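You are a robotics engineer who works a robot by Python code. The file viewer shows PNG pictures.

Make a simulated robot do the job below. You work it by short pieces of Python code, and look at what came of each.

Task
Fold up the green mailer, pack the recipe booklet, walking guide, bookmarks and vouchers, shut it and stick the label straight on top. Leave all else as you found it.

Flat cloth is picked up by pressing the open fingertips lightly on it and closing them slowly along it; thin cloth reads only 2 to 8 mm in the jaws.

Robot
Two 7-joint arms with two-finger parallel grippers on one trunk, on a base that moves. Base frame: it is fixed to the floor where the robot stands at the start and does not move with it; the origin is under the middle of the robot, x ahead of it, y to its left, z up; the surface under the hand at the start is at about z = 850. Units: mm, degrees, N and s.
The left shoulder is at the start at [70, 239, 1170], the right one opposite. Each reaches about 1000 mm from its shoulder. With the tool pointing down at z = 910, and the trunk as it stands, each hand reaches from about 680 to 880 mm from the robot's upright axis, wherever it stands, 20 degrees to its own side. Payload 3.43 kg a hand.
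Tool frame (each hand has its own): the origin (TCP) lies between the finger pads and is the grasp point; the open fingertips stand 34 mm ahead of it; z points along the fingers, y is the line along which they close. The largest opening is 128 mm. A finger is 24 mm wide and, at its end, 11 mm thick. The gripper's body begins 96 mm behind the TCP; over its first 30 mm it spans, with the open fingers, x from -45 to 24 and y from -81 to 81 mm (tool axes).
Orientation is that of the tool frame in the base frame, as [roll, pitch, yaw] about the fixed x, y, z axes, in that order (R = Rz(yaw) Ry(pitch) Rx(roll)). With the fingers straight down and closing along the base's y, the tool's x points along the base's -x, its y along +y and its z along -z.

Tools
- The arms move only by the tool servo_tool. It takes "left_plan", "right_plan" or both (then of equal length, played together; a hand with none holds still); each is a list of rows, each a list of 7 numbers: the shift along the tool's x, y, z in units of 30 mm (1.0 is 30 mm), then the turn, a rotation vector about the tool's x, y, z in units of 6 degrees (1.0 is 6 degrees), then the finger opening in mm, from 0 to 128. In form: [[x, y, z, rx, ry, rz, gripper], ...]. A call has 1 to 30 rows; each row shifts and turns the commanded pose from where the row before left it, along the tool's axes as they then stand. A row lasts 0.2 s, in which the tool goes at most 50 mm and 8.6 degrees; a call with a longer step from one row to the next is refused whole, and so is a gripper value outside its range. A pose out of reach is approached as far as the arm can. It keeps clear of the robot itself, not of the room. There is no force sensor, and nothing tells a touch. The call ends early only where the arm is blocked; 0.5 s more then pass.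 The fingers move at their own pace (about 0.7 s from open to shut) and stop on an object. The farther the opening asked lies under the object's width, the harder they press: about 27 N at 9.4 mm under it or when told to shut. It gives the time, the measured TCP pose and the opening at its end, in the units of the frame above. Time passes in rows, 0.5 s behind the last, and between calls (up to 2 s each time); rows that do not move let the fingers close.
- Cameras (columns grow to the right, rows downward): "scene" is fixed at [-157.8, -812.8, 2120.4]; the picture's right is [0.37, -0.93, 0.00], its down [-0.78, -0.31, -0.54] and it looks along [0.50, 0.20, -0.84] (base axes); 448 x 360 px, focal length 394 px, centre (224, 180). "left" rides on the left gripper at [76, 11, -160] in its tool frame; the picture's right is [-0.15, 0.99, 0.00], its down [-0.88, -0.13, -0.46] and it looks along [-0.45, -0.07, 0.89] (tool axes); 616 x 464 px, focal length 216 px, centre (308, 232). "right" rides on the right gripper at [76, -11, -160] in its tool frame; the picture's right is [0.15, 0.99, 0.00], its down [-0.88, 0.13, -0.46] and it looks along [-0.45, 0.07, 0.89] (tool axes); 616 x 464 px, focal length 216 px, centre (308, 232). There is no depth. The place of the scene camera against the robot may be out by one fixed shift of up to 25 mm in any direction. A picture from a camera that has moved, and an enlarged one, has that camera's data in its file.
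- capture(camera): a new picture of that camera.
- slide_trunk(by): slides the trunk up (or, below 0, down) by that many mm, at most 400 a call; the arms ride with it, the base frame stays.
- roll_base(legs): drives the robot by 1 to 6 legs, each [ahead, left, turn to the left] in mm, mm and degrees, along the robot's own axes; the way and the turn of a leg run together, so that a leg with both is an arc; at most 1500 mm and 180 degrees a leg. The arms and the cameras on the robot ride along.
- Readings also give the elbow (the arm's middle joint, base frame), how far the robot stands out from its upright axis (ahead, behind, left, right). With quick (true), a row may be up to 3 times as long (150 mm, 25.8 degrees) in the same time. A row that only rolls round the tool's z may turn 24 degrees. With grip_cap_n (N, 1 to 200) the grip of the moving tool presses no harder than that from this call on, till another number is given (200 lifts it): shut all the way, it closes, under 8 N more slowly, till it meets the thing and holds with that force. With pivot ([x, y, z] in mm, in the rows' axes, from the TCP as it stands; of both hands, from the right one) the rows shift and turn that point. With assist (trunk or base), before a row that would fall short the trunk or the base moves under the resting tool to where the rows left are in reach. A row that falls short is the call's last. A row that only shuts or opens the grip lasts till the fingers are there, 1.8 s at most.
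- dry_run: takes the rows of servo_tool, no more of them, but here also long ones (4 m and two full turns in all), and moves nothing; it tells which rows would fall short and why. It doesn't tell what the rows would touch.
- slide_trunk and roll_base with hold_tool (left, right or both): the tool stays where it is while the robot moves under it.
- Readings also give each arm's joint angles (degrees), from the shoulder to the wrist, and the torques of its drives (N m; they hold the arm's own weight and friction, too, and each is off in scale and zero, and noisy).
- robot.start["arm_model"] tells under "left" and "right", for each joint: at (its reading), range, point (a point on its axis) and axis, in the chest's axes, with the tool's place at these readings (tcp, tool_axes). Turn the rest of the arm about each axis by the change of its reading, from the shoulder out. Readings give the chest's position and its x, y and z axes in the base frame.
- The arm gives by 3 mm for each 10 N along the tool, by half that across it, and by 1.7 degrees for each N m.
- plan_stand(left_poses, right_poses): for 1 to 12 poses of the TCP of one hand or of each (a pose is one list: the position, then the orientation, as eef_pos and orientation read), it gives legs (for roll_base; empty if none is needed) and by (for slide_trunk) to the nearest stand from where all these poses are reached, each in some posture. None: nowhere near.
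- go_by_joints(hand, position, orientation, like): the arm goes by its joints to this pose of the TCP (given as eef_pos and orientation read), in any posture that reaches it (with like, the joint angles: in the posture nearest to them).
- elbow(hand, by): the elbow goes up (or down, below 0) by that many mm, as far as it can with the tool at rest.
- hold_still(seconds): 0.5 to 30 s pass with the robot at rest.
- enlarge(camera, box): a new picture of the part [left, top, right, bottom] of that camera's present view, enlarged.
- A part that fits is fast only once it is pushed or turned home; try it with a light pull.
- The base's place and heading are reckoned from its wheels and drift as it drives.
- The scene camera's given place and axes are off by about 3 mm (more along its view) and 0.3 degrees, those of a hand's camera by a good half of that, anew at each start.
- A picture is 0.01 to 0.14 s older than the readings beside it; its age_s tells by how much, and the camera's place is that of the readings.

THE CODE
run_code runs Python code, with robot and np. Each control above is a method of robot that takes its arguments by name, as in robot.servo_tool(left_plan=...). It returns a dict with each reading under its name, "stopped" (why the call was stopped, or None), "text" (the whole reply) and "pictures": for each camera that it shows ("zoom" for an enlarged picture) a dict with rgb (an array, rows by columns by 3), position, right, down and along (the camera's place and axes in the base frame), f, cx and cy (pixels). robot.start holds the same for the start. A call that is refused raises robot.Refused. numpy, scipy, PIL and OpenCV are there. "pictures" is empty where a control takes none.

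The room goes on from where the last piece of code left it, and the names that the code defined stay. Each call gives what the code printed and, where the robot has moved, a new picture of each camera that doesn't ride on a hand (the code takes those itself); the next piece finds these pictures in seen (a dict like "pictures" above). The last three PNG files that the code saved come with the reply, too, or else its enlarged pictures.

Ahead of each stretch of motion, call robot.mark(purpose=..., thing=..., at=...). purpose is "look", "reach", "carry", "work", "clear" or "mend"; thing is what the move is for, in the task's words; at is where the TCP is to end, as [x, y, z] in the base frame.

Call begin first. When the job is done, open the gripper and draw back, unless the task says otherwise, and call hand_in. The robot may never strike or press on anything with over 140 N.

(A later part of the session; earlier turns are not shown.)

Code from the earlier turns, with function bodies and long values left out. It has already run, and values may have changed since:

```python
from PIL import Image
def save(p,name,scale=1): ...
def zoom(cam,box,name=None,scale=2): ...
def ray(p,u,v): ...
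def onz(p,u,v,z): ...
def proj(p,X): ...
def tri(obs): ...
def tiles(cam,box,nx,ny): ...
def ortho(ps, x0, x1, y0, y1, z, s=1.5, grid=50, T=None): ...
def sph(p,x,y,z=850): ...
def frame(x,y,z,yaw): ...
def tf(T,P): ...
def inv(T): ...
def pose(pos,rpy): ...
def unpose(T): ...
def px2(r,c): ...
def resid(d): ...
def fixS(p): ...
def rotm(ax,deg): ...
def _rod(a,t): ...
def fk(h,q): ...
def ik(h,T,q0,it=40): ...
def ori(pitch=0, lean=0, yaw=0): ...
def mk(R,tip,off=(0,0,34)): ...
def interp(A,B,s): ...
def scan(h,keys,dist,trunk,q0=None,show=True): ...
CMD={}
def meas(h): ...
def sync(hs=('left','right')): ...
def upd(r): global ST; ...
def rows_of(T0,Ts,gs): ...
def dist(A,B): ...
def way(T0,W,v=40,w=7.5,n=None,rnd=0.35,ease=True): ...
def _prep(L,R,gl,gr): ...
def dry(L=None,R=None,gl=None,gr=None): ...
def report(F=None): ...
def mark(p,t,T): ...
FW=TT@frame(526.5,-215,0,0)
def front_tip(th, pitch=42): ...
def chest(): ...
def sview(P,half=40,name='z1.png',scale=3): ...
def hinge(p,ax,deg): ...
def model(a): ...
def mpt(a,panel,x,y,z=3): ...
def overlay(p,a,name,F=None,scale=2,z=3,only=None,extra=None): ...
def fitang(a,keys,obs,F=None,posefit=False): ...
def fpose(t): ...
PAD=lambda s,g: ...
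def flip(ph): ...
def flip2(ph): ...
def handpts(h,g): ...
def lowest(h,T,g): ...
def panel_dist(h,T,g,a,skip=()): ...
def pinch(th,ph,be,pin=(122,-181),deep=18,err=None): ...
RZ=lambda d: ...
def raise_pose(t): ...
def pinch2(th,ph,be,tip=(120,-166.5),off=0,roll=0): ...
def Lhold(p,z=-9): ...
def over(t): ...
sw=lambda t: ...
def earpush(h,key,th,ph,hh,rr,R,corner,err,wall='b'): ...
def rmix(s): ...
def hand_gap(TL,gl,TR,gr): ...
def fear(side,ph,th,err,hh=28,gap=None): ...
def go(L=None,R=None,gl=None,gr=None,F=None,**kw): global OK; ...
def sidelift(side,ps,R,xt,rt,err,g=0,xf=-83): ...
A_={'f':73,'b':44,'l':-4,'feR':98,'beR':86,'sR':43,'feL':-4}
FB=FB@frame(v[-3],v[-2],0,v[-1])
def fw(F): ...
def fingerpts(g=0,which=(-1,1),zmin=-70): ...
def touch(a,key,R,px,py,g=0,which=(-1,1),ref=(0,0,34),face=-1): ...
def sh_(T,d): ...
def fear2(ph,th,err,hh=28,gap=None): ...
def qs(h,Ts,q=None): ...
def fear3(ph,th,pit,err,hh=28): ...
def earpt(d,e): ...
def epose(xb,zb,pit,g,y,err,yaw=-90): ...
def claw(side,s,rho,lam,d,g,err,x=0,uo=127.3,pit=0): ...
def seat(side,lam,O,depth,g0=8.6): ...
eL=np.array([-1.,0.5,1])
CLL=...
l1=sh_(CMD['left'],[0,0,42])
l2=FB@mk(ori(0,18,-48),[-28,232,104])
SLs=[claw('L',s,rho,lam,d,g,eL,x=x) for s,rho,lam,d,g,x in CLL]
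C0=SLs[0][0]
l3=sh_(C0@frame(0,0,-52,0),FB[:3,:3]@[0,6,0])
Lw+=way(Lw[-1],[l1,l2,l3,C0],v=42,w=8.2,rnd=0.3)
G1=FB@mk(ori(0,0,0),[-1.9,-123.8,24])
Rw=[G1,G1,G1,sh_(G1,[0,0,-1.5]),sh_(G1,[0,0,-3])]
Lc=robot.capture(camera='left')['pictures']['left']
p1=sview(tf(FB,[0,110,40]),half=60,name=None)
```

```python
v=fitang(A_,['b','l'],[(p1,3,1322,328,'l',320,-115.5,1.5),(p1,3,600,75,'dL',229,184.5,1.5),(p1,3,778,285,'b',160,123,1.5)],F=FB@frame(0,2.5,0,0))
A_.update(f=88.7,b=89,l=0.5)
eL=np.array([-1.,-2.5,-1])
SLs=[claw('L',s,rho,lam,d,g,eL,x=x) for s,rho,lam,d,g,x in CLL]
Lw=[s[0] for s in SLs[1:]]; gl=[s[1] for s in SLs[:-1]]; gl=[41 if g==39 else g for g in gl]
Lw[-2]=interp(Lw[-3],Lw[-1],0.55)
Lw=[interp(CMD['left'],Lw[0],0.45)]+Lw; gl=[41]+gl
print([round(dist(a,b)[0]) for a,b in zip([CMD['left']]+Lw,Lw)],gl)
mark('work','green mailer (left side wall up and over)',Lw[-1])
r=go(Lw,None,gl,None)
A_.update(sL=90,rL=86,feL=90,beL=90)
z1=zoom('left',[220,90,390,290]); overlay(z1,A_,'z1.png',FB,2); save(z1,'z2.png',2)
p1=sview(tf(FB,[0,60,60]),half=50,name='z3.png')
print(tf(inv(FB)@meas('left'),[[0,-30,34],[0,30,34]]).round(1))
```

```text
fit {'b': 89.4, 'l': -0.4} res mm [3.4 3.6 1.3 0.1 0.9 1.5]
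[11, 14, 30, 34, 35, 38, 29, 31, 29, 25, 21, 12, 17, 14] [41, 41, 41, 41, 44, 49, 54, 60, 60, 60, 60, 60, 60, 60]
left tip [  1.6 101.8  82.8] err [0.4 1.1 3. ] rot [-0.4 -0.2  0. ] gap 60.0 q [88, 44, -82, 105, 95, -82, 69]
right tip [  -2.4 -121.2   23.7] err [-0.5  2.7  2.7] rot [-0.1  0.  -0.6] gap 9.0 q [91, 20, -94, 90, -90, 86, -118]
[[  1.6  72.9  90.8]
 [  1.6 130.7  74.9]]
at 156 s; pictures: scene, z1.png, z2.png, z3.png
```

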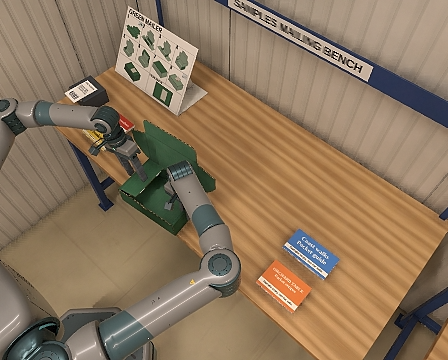

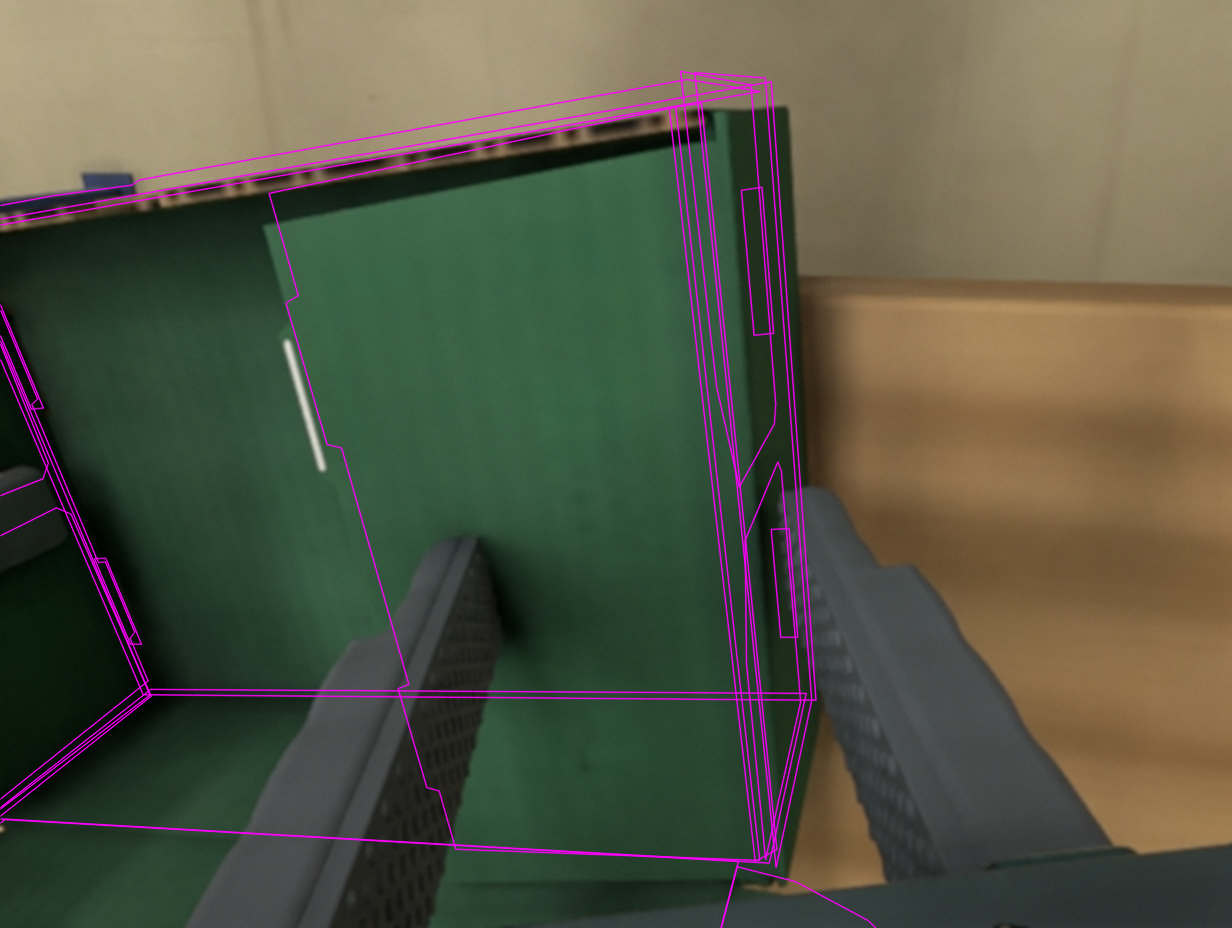

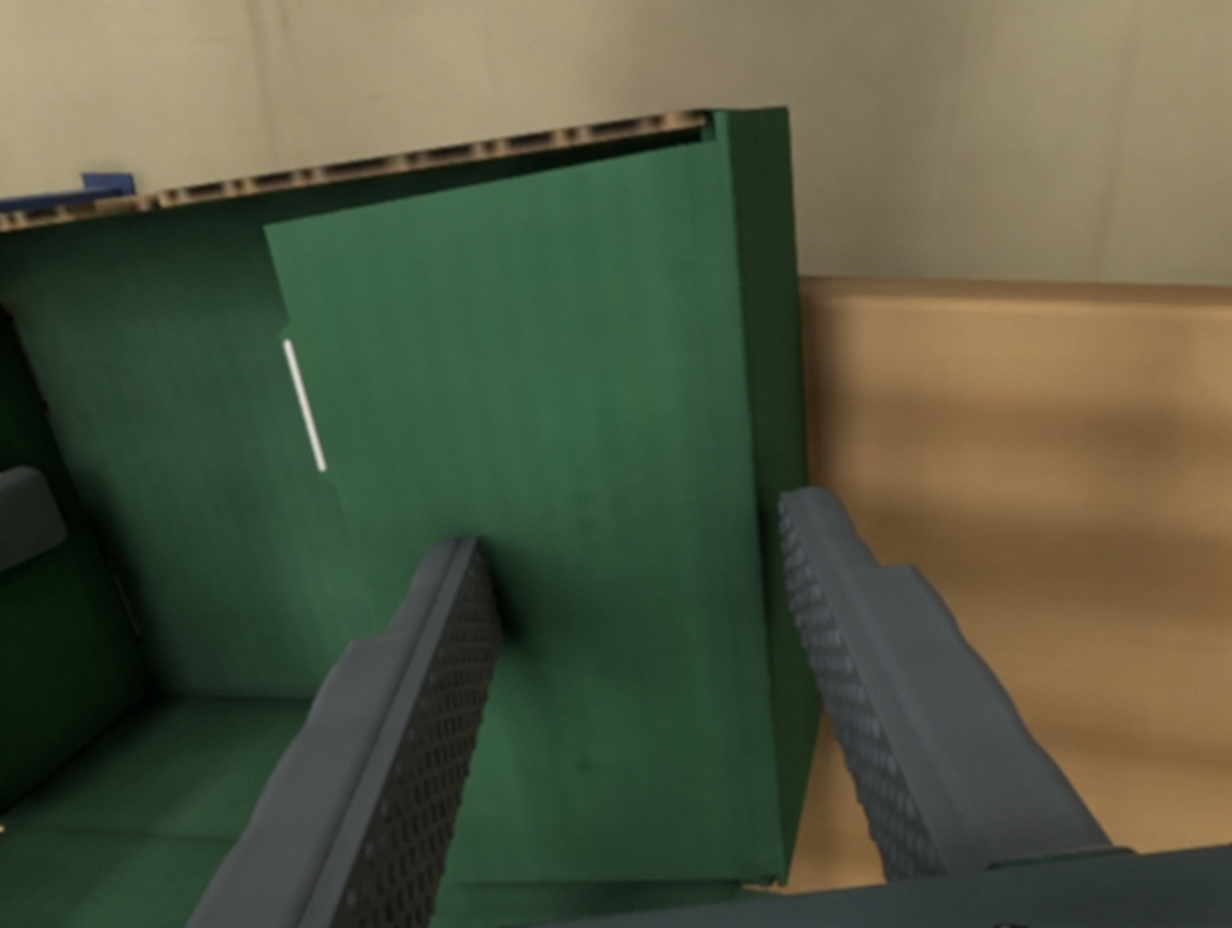

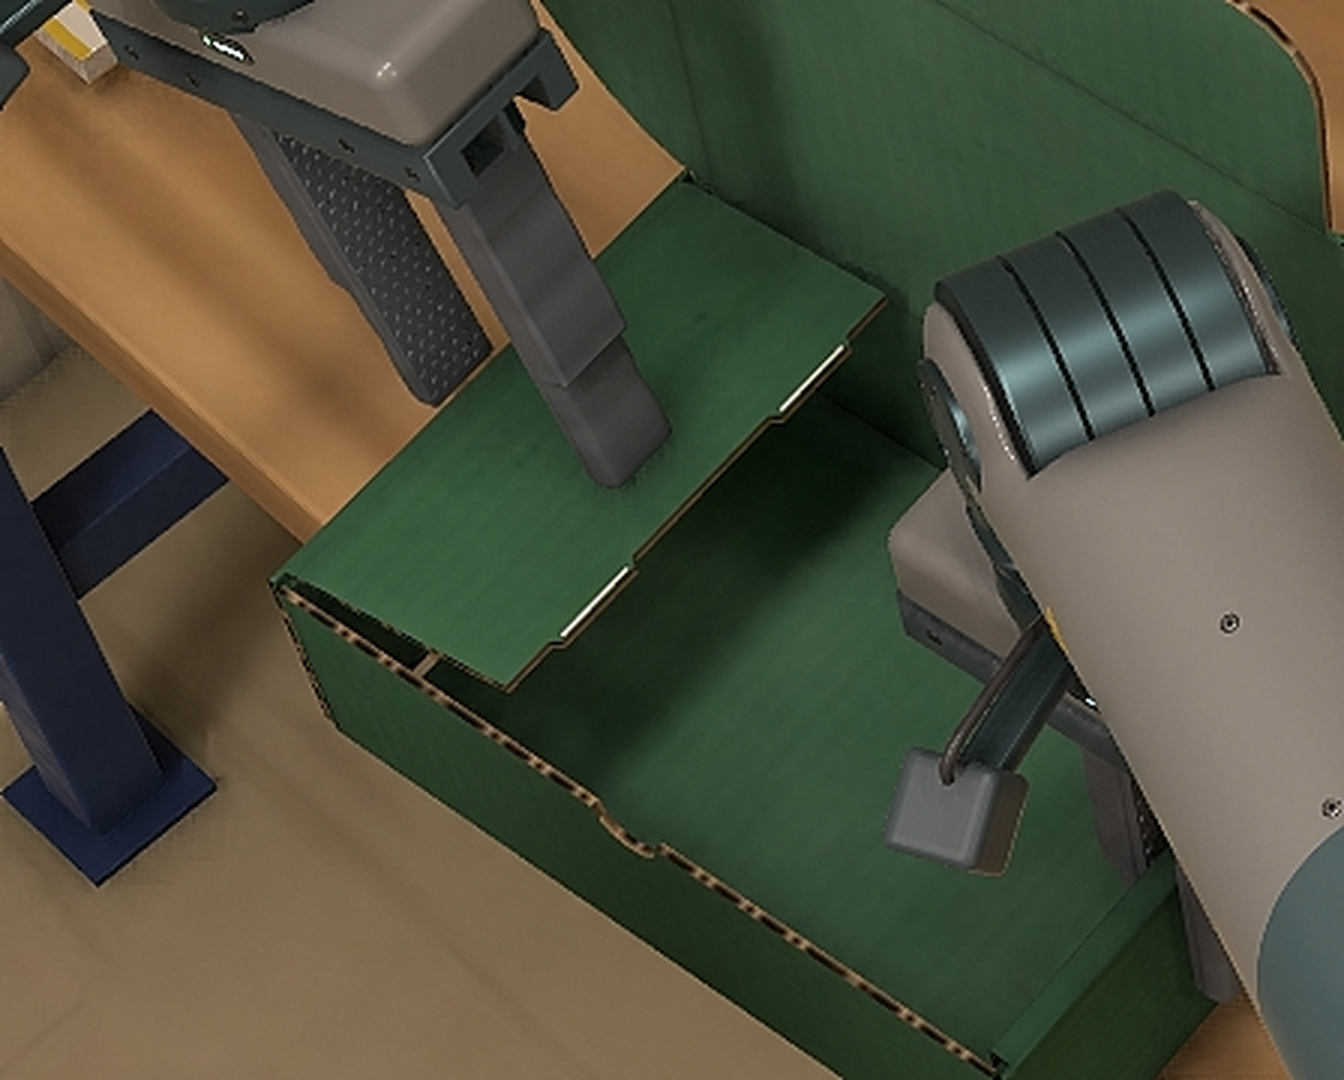

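```python
obs=[(z1,2,706,119,'f',-159.5,123,1.5),(z1,2,728,112,'sL',-83,204,0),(z1,2,788,107,'sL',-83,126,0),(z1,2,780,880,'sL',83,204,0),(z1,2,264,227,'iL',-76,287,0)]
v=fitang(A_,['sL','rL'],obs,posefit=True)
obs2=[(p1,3,510,686,'iL',-76,287,0),(p1,3,886,297,'iL',76,287,0),(p1,3,272,580,'sL',-83,204,0),(p1,3,992,1066,'f',-159.5,-123,1.5),(p1,3,283,591,'f',-159.5,123,1.5)]
v2=fitang(A_,['rL'],obs2,posefit=True)
v3=fitang(A_,['sL','rL'],obs+obs2,posefit=True)
for w in (v,v3):
    F=FB@frame(w[-3],w[-2],0,w[-1]); print(tf(inv(F)@meas('left'),[[12,30,34],[-12,30,34]]).round(1), tf(inv(F)@meas('right'),[0,0,34]).round(1))
```

```text
fit {'sL': 90.3, 'rL': 82.0, 'x': 3.6, 'y': 0.1, 'yaw': -1.4} res mm [-0.5 -1.2 -0.2  0.3  0.3  0.   0.2  2.1 -0.1 -0.5]
fit {'rL': 85.7, 'x': 5.0, 'y': 4.1, 'yaw': -0.7} res mm [-0.3  0.8  0.5 -0.8 -1.1 -1.1  2.   1.7 -1.1 -1. ]
fit {'sL': 91.2, 'rL': 81.1, 'x': 4.1, 'y': 2.3, 'yaw': -1.0} res mm [ 1.  -1.8  0.1 -0.2  2.  -0.6  1.7  2.   0.3 -0.4  0.2  0.2  2.1 -1.4
  1.1  0.6  2.1  3.6 -0.2 -0.1]
[[-17.1 130.3  74.8]
 [  6.8 130.8  74.9]] [  -3.  -121.4   23.7]
[[-16.8 128.2  74.8]
 [  7.2 128.6  74.9]] [  -4.4 -123.6   23.7]
at 156 s; pictures: none, as the robot has not moved
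```

```python
FB=FB@frame(3.6,0.1,0,-1.4); print(fw(FB))
eL=np.array([0.4,1.1,2.0])
CL2=[(90,14.5,52.5),(99,13,53),(109,11.5,53.5),(119,9.5,54),(128,7.5,55),(137,6,56),(145,4.5,57),(152,3,57),(158,2,56.5)]
S2=[claw('L',90,rho,lam,d,None,eL,x=-2) for rho,lam,d in CL2]
Lw=[s[0] for s in S2]; gs=[s[1] for s in S2]
zo=tf(inv(FB)@Lw[-1],[0,gs[-1]/2,34])[2]; print(np.round(gs,1),zo)
for lam,g,dz in [(3,25,0.5),(4.5,20,1.5),(6,15.5,1.5),(6,14.5,1.5),(4,12.5,1.5),(2,10.5,1.2),(0,8.6,1),(0,8.6,0.5)]:
    Lw.append(FB@mk(ori(0,lam,0),[-2.4,126.4,zo+dz],(0,g/2,34))); gs.append(g)
gl=[60,60,60,60,55,49.5,44.5,39.5,34,28,21,12,0,0,0,0,0]
print([tf(inv(FB)@T,[0,0,34]).round(1).tolist() for T in Lw])
mark('work','green mailer (roll left inner wall down)',Lw[-1])
r=go(Lw,None,gl,None)
A_.update(rL=180)
z1=zoom('left',[220,90,390,290],'z1.png')
p1=sview(tf(FB,[0,110,40]),half=30,name='z2.png')
```

```text
(array([-0.8, 66. ]), np.float64(6.4))
[60.3 60.4 58.8 55.6 51.8 46.9 41.5 35.7 30.3] 25.86039436513562
[[-2.4, 97.0, 76.0], [-2.4, 96.8, 68.1], [-2.4, 97.4, 59.4], [-2.4, 98.8, 51.3], [-2.4, 100.5, 44.3], [-2.4, 102.9, 37.5], [-2.4, 105.5, 32.0], [-2.4, 108.4, 28.5], [-2.4, 111.1, 26.4], [-2.4, 113.9, 27.0], [-2.4, 116.4, 28.1], [-2.4, 118.7, 28.2], [-2.4, 119.2, 28.1], [-2.4, 120.2, 27.8], [-2.4, 121.2, 27.2], [-2.4, 122.1, 26.9], [-2.4, 122.1, 26.4]]
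left tip [ -2.1 117.5  31.8] err [ 0.2 -3.8  5.4] rot [-1.3 -0.1  0.3] gap 17.7 q [87, 38, -88, 102, 88, -89, 71]
right tip [  -3.3 -121.9   23.5] err [-0.8  2.2  2.5] rot [-0.1  0.1 -0.5] gap 9.0 q [91, 20, -94, 90, -89, 86, -118]
at 160 s; pictures: scene, z1.png, z2.png
```

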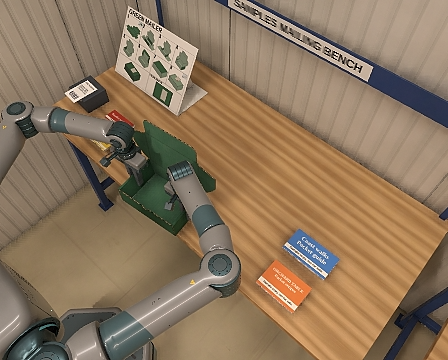

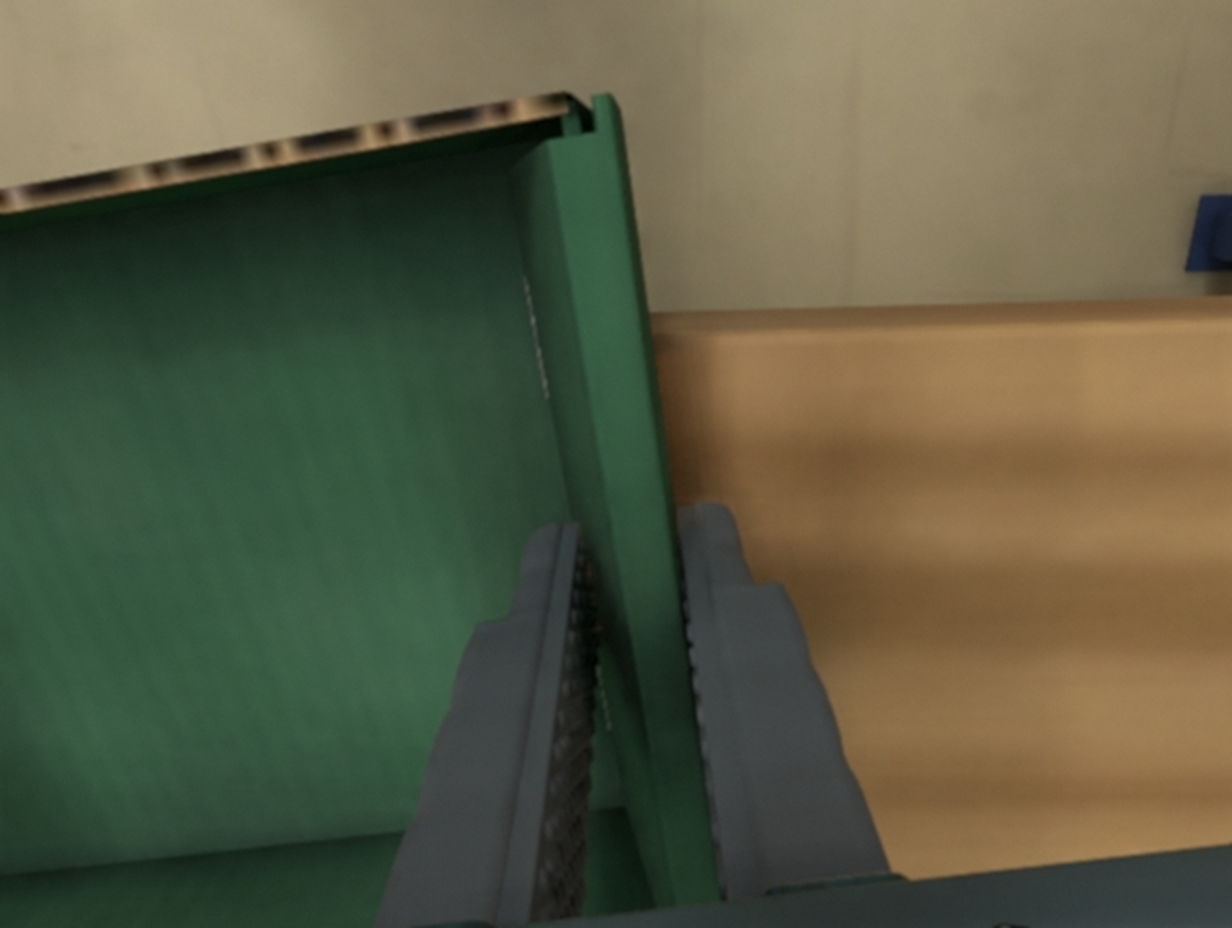

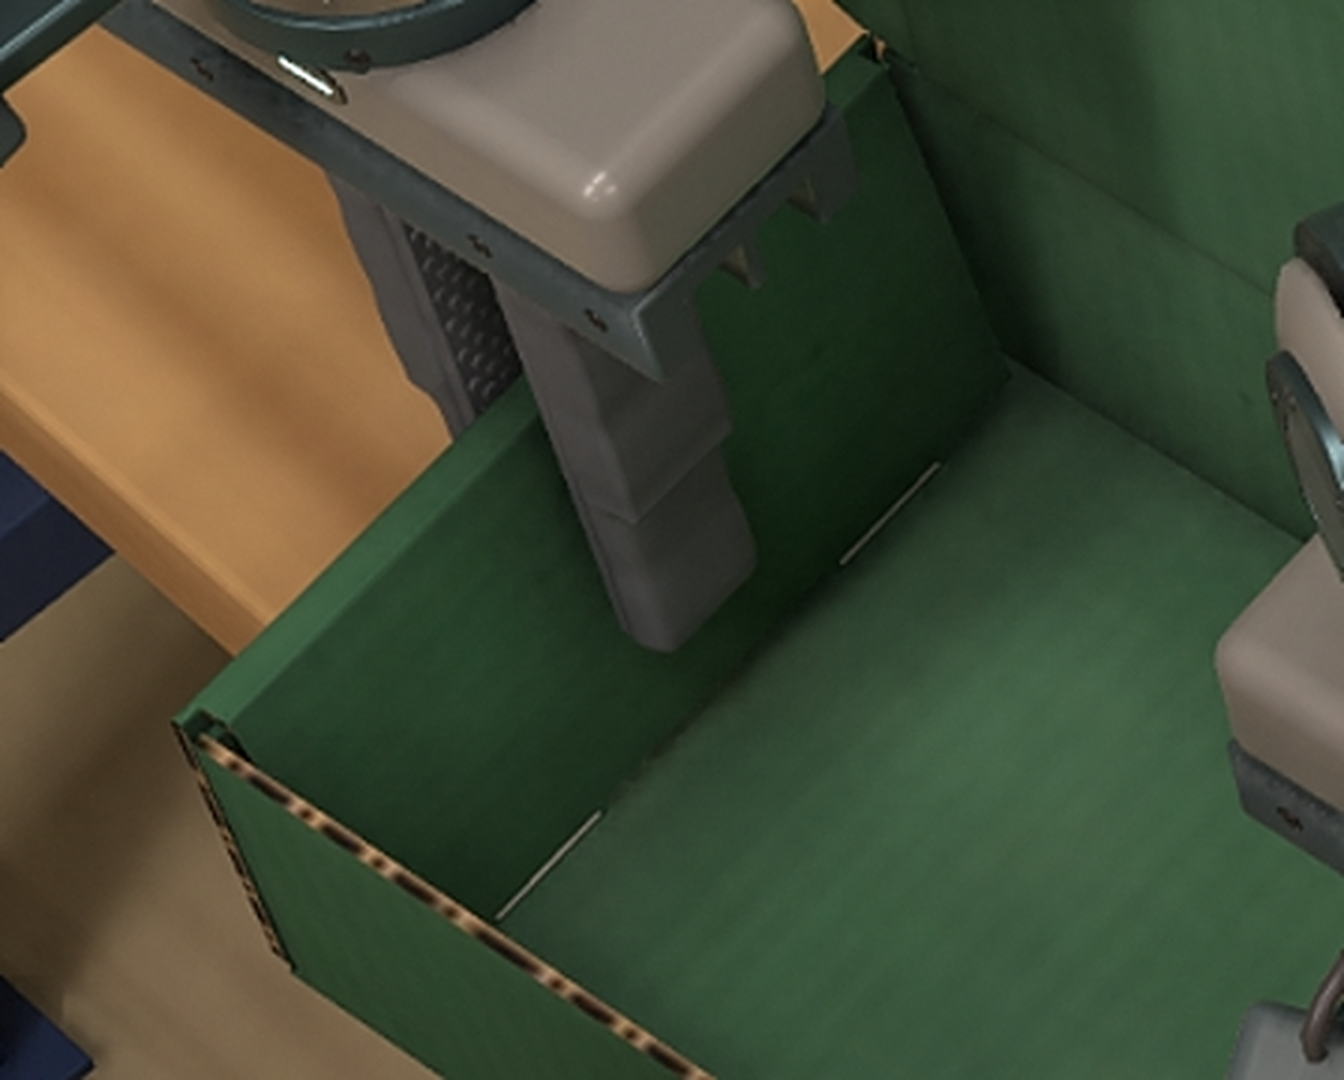

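```python
Lw=[FB@mk(ori(0,l,0),[-2.4,y,z]) for l,y,z in [(0.5,122,30),(2,121.8,32),(4,121.5,32.5),(6,121.3,32.5),(6,121.3,32.5),(4.5,121.8,32.5),(3,122.3,32.5),(1.5,122.7,32.3),(0,123,32),(0,122.6,31.5)]]
mark('work','green mailer (left inner wall, tabs into slots)',Lw[-1])
r=go(Lw,None,0,None)
z1=zoom('left',[220,90,390,290],'z1.png')
p1=sview(tf(FB,[0,110,40]),half=30,name='z2.png')
```

```text
left tip [ -2.3 123.1  31.8] err [0.1 0.5 0.3] rot [-0.1 -0.   0.3] gap 8.6 q [88, 38, -90, 102, 88, -90, 71]
right tip [  -4.  -121.5   23.7] err [-1.5  2.5  2.7] rot [-0.1  0.1 -0.6] gap 9.0 q [91, 20, -94, 90, -90, 86, -118]
at 162 s; pictures: scene, z1.png, z2.png
```

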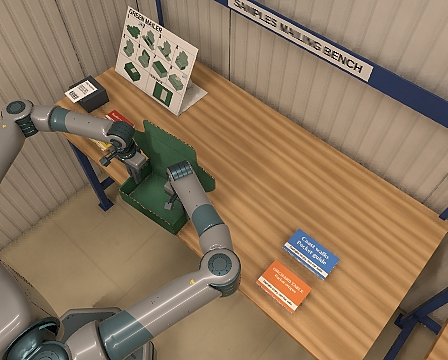

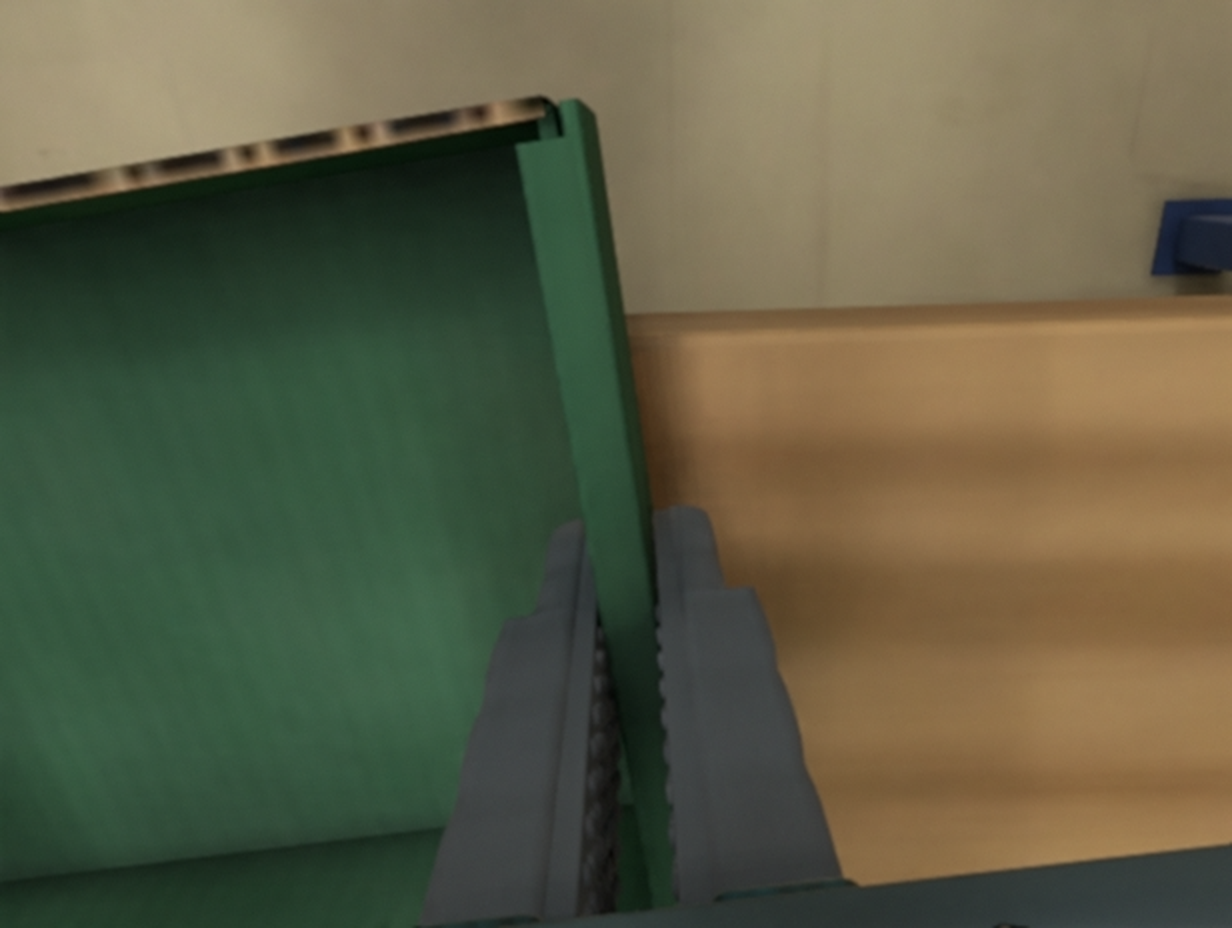

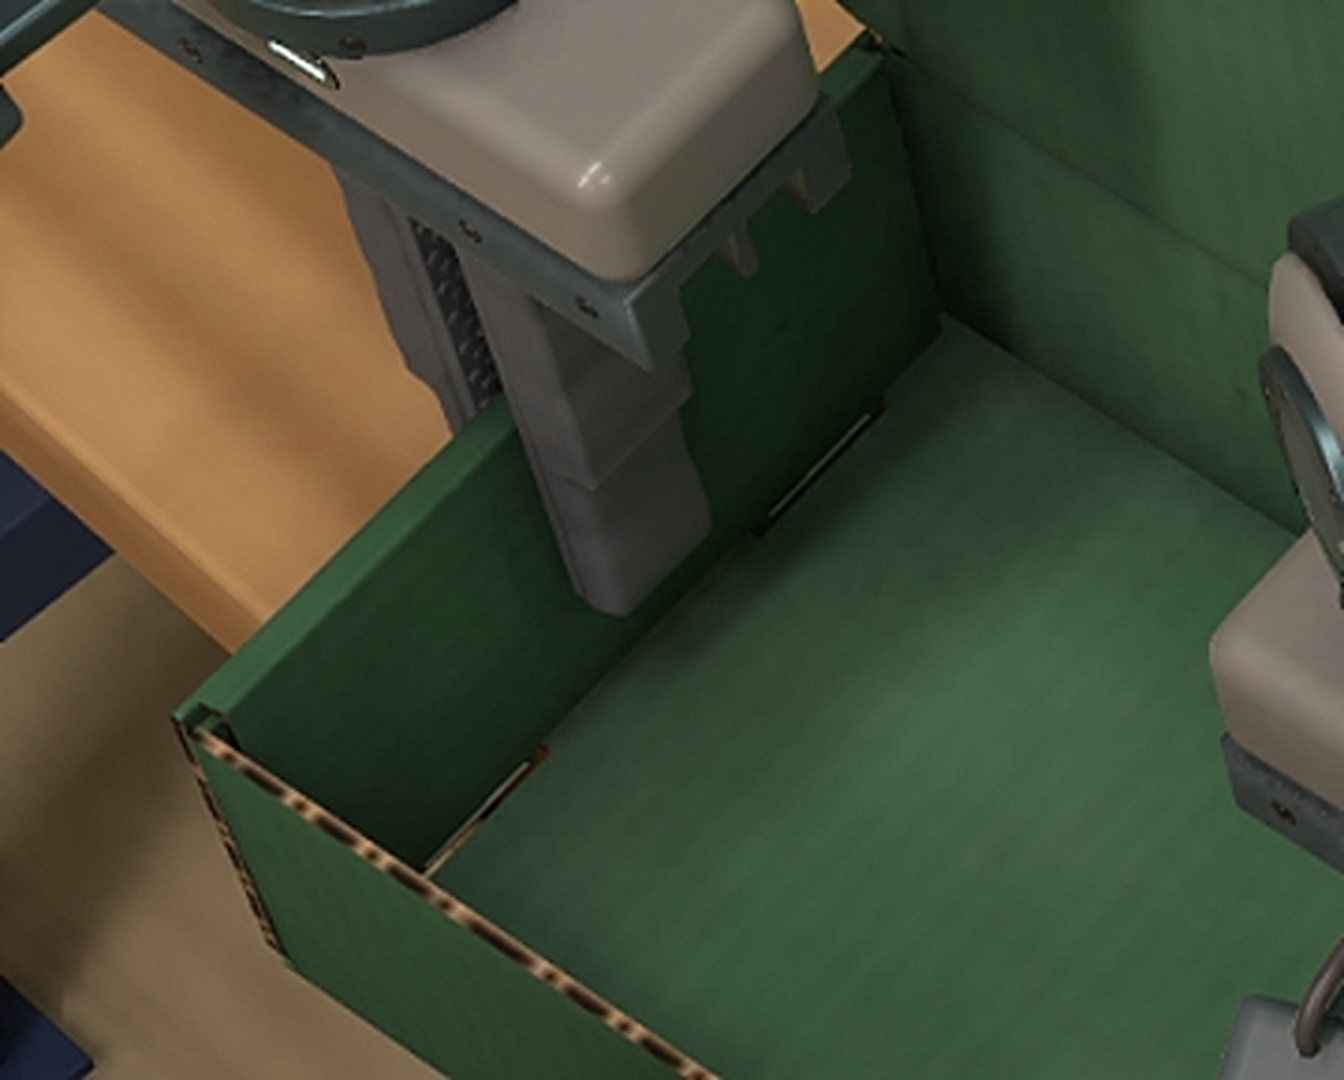

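```python
pa=sview(tf(FB,[0,118,10]),half=18,name='z1.png',scale=2.5)
Lw=[seat('L',l,[-2.4,126.9,79.5-dz],48) for l,dz in [(1.5,2.5),(4.5,5),(8,7),(11.5,8),(15,9),(17,9),(17,9)]]
print([hand_gap(T,22,CMD['right'],9) for T in Lw])
mark('work','green mailer (press left inner wall down into its slots)',Lw[-1])
r=go(Lw,None,0,None)
pb=sview(tf(FB,[0,118,10]),half=18,name='z2.png',scale=2.5)
z1=zoom('left',[220,90,390,290],'z3.png')
```

```text
[102, 94, 85, 76, 60, 50, 50]
left tip [ -2.1 128.9  32. ] err [ 0.3  0.7 11.2] rot [-2.5 -0.1  0.3] gap 20.1 q [91, 30, -95, 98, 86, -100, 75]
right tip [  -3.1 -121.5   22.9] err [-0.5  2.7  1.9] rot [-0.2  0.2 -0.6] gap 9.0 q [91, 20, -94, 90, -90, 86, -118]
at 164 s; pictures: scene, z1.png, z2.png, z3.png
```

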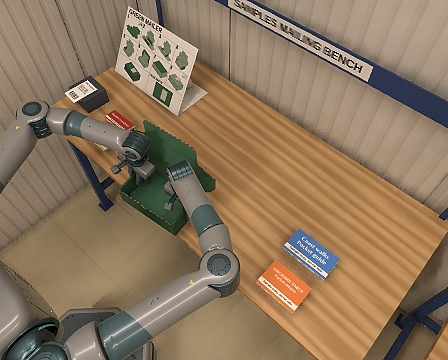

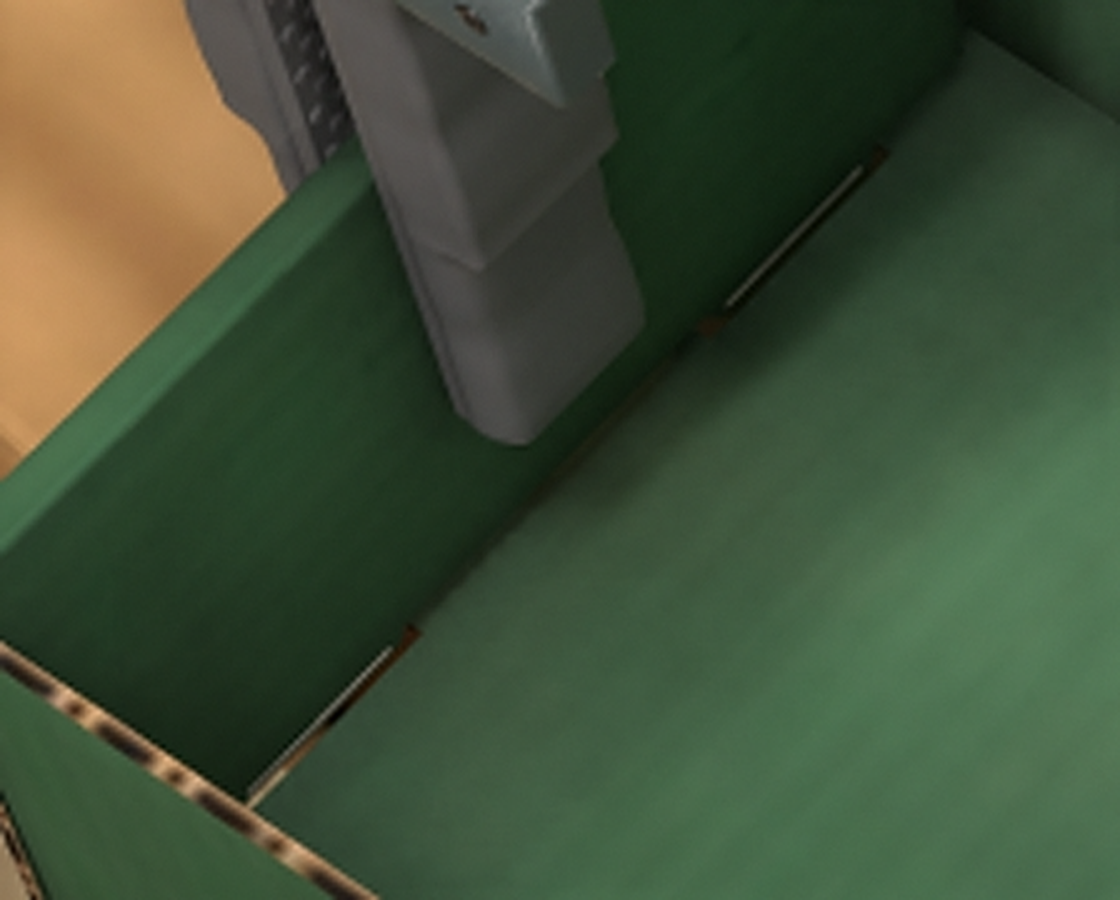

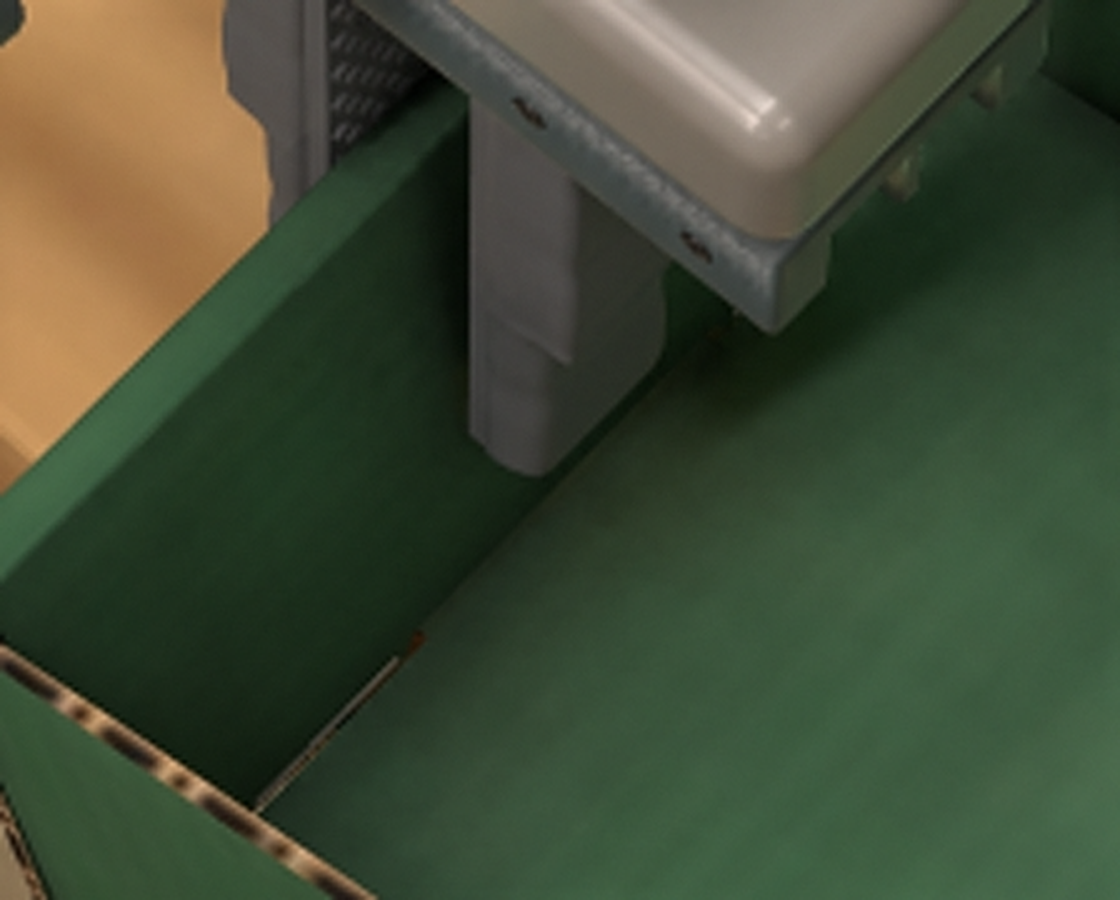

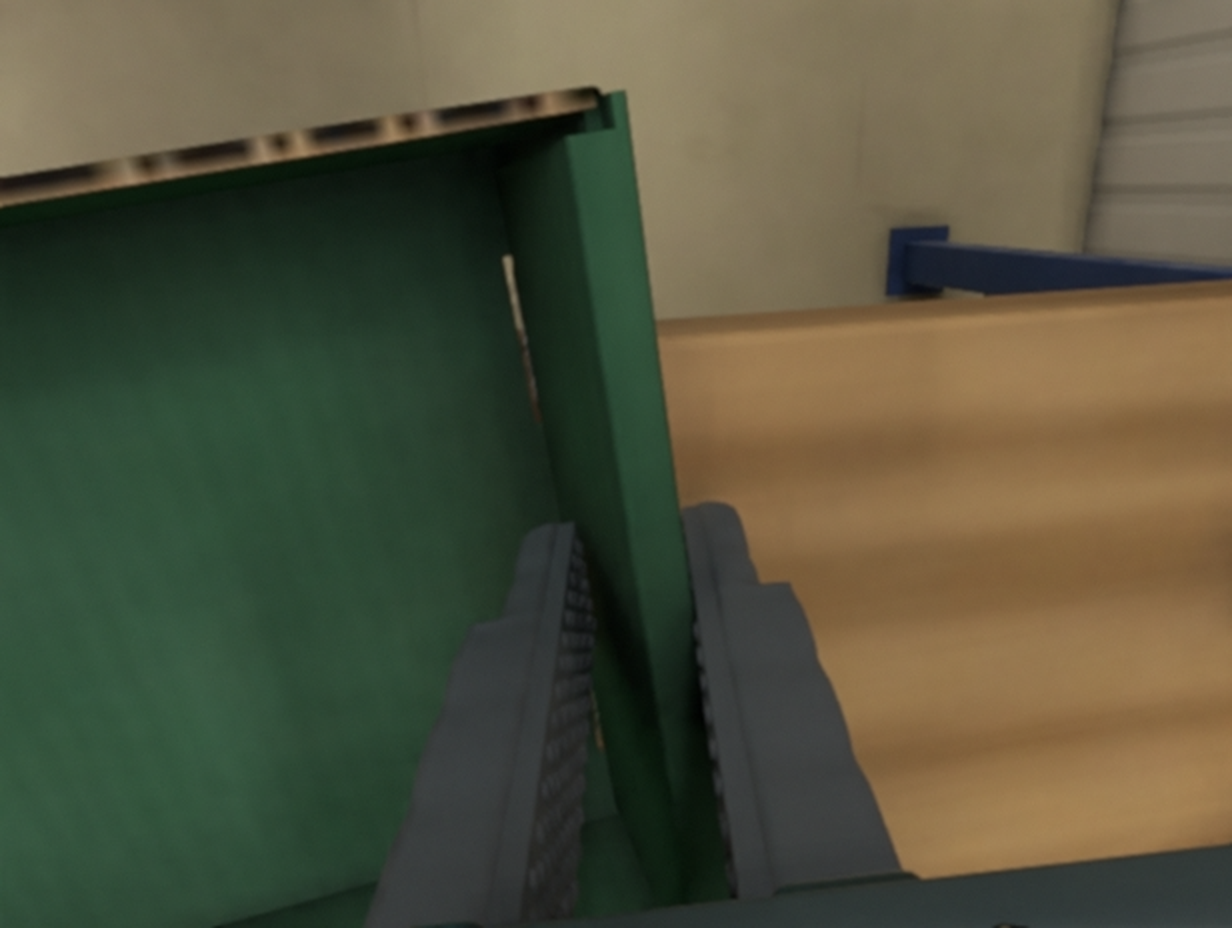

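```python
Lw=[seat('L',l,[-2.4,126.9,79.5-dz],48) for l,dz in [(15.5,2),(12,-2)]]
u1=FB@mk(ori(0,-4,0),[-2.4,124,75]); u2=FB@mk(ori(0,0,-4),[-6,128,128]); LW0=FW@mk(ori(0,0,-90),[-100,480,150])
L2=way(Lw[-1],[u1,u2,LW0],v=42,w=8.2,rnd=0.3)
gl=[42]*(2+4)+list(np.linspace(48,80,len(L2)-4))
print([(tf(inv(FB)@T,[0,0,34]).round(0).tolist(),panel_dist('left',T,g,A_)) for T,g in zip(L2[:6],gl[2:])])
r=dry(Lw+L2,None,gl,None)
if 'every row' in r['text']:
    mark('clear','green mailer',LW0)
    r=go(Lw+L2,None,gl,None)
    pb=sview(tf(FB,[0,100,30]),half=30,name='z2.png',scale=3)
    Rc=zoom('right',[330,90,560,290],'Rc.png')
```

```text
[([-2.0, 126.0, 54.0], {}), ([-4.0, 125.0, 94.0], {}), ([-7.0, 136.0, 127.0], {}), ([-11.0, 161.0, 130.0], {}), ([-15.0, 186.0, 132.0], {}), ([-19.0, 211.0, 134.0], {})]
DRY 17 every row is in reach
left tip [-55.3 423.3 149.8] err [-2.6  0.9 -0.2] rot [-0.1  0.1 -0. ] gap 80.6 q [94, 72, -79, 106, 96, -104, -55]
right tip [  -4.3 -121.3   23.7] err [-1.9  2.7  2.7] rot [-0.1 -0.  -0.2] gap 9.0 q [91, 20, -94, 90, -90, 86, -119]
at 168 s; pictures: scene, z2.png, Rc.png
```

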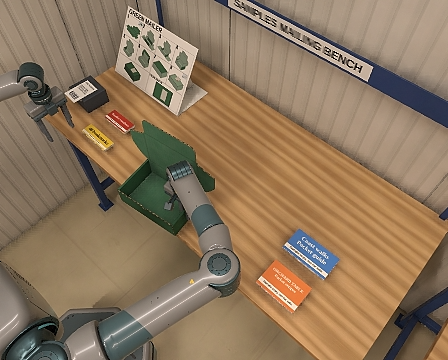

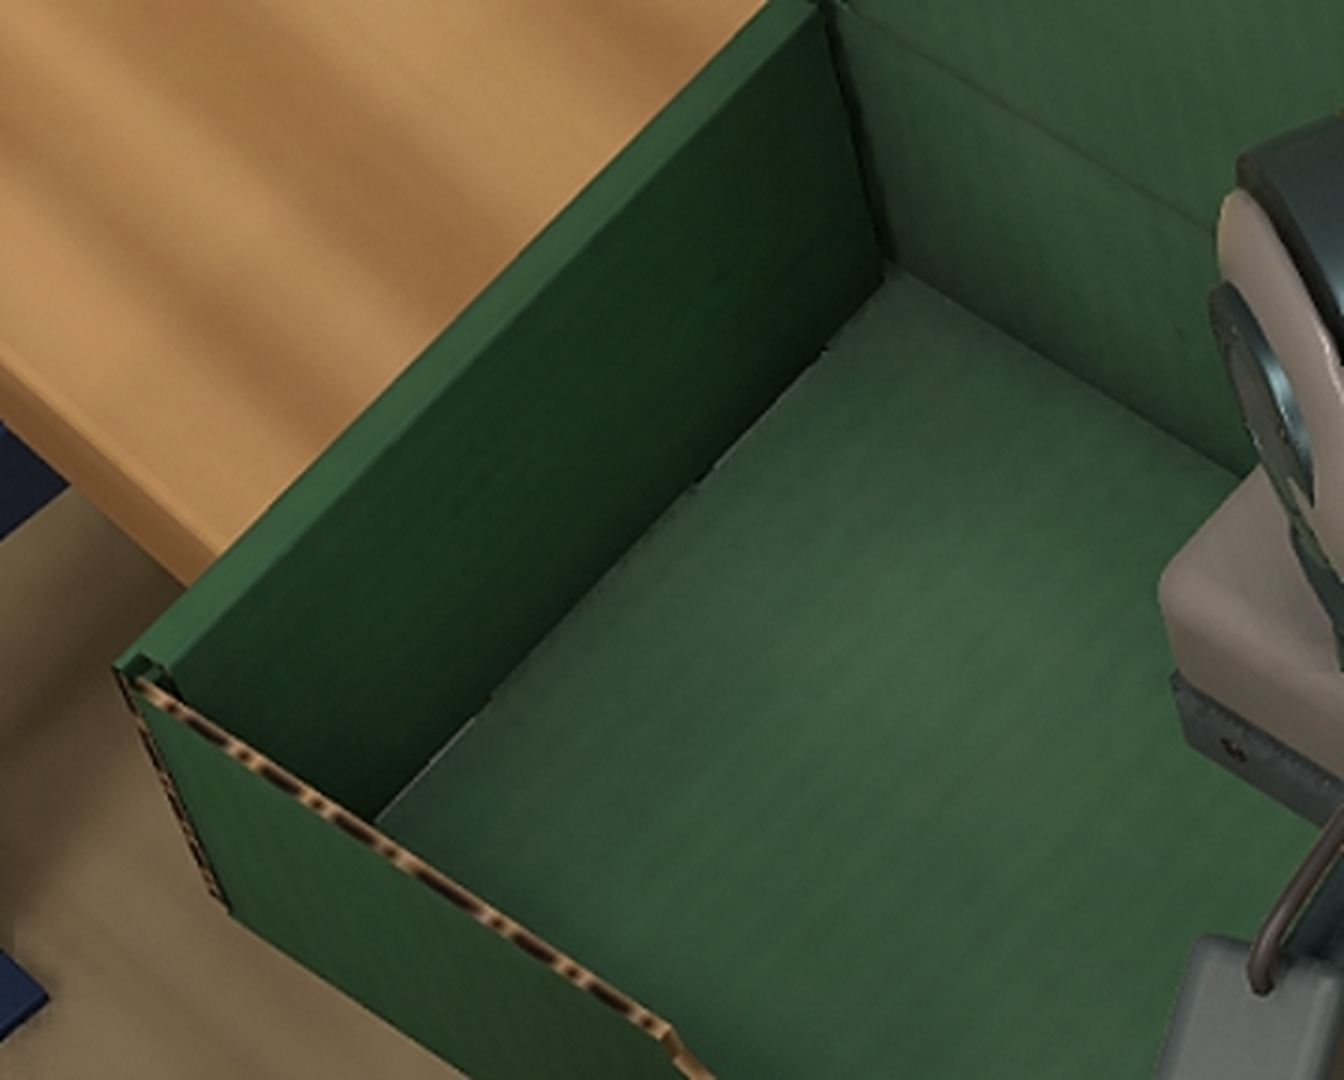

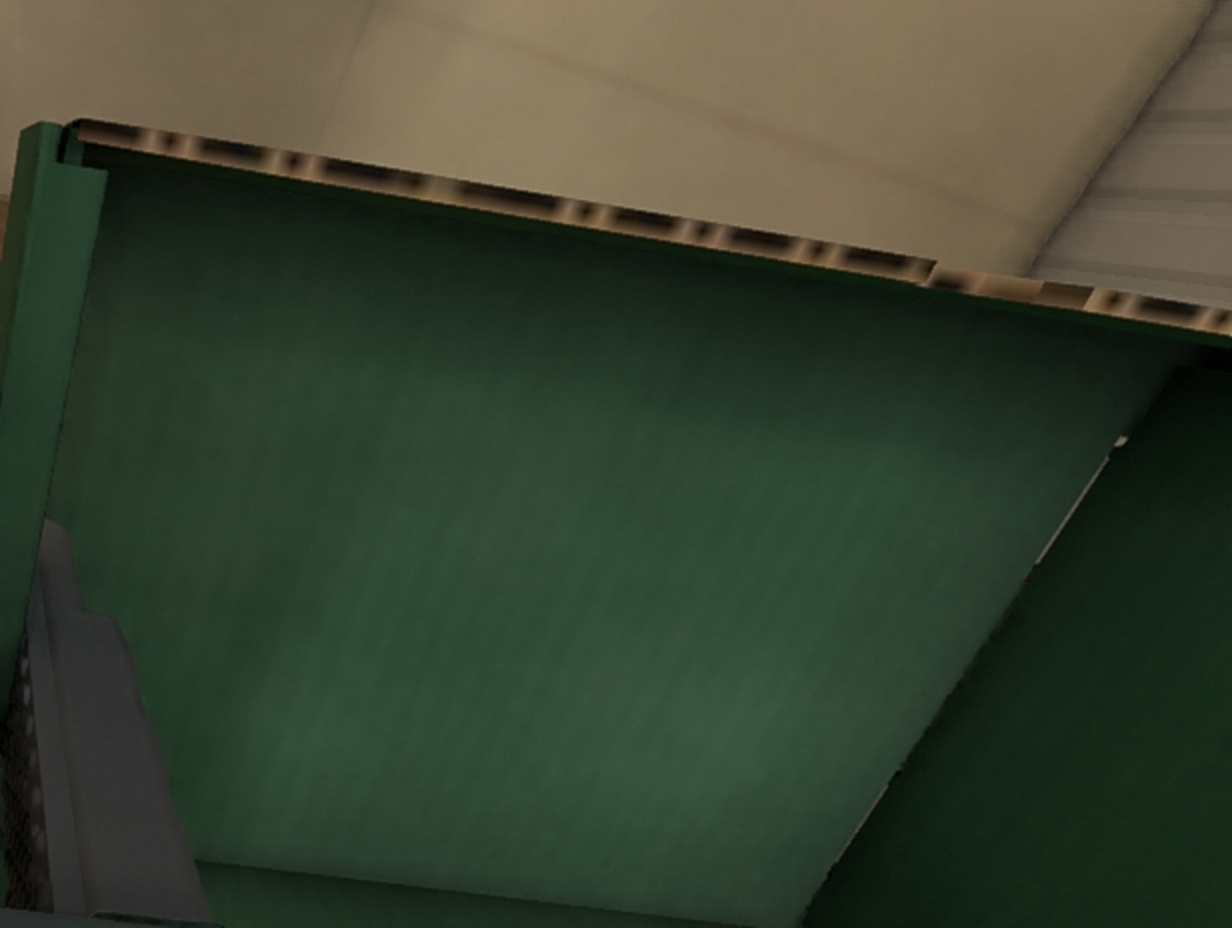

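```python
Rc=robot.capture(camera='right')['pictures']['right']
u,v=proj(Rc,tf(FB,[-35,118,3])); z1=zoom('right',[int(u-51),int(v-39),int(u+52),int(v+39)])
im=Image.fromarray(np.clip(z1['rgb'].astype(float)*2.2,0,255).astype(np.uint8)).resize((616*4,464*4),Image.LANCZOS).crop((616*2-500,464*2-500,616*2+500,464*2+500)); im.save('z1.png')
pb=sview(tf(FB,[10,118,5]),half=10,name=None)
im=Image.fromarray(np.clip(pb['rgb'].astype(float)*2,0,255).astype(np.uint8)).resize((448*3,360*3),Image.LANCZOS); im.save('z2.png')
```

```text
at 168 s; pictures: z1.png, z2.png
```

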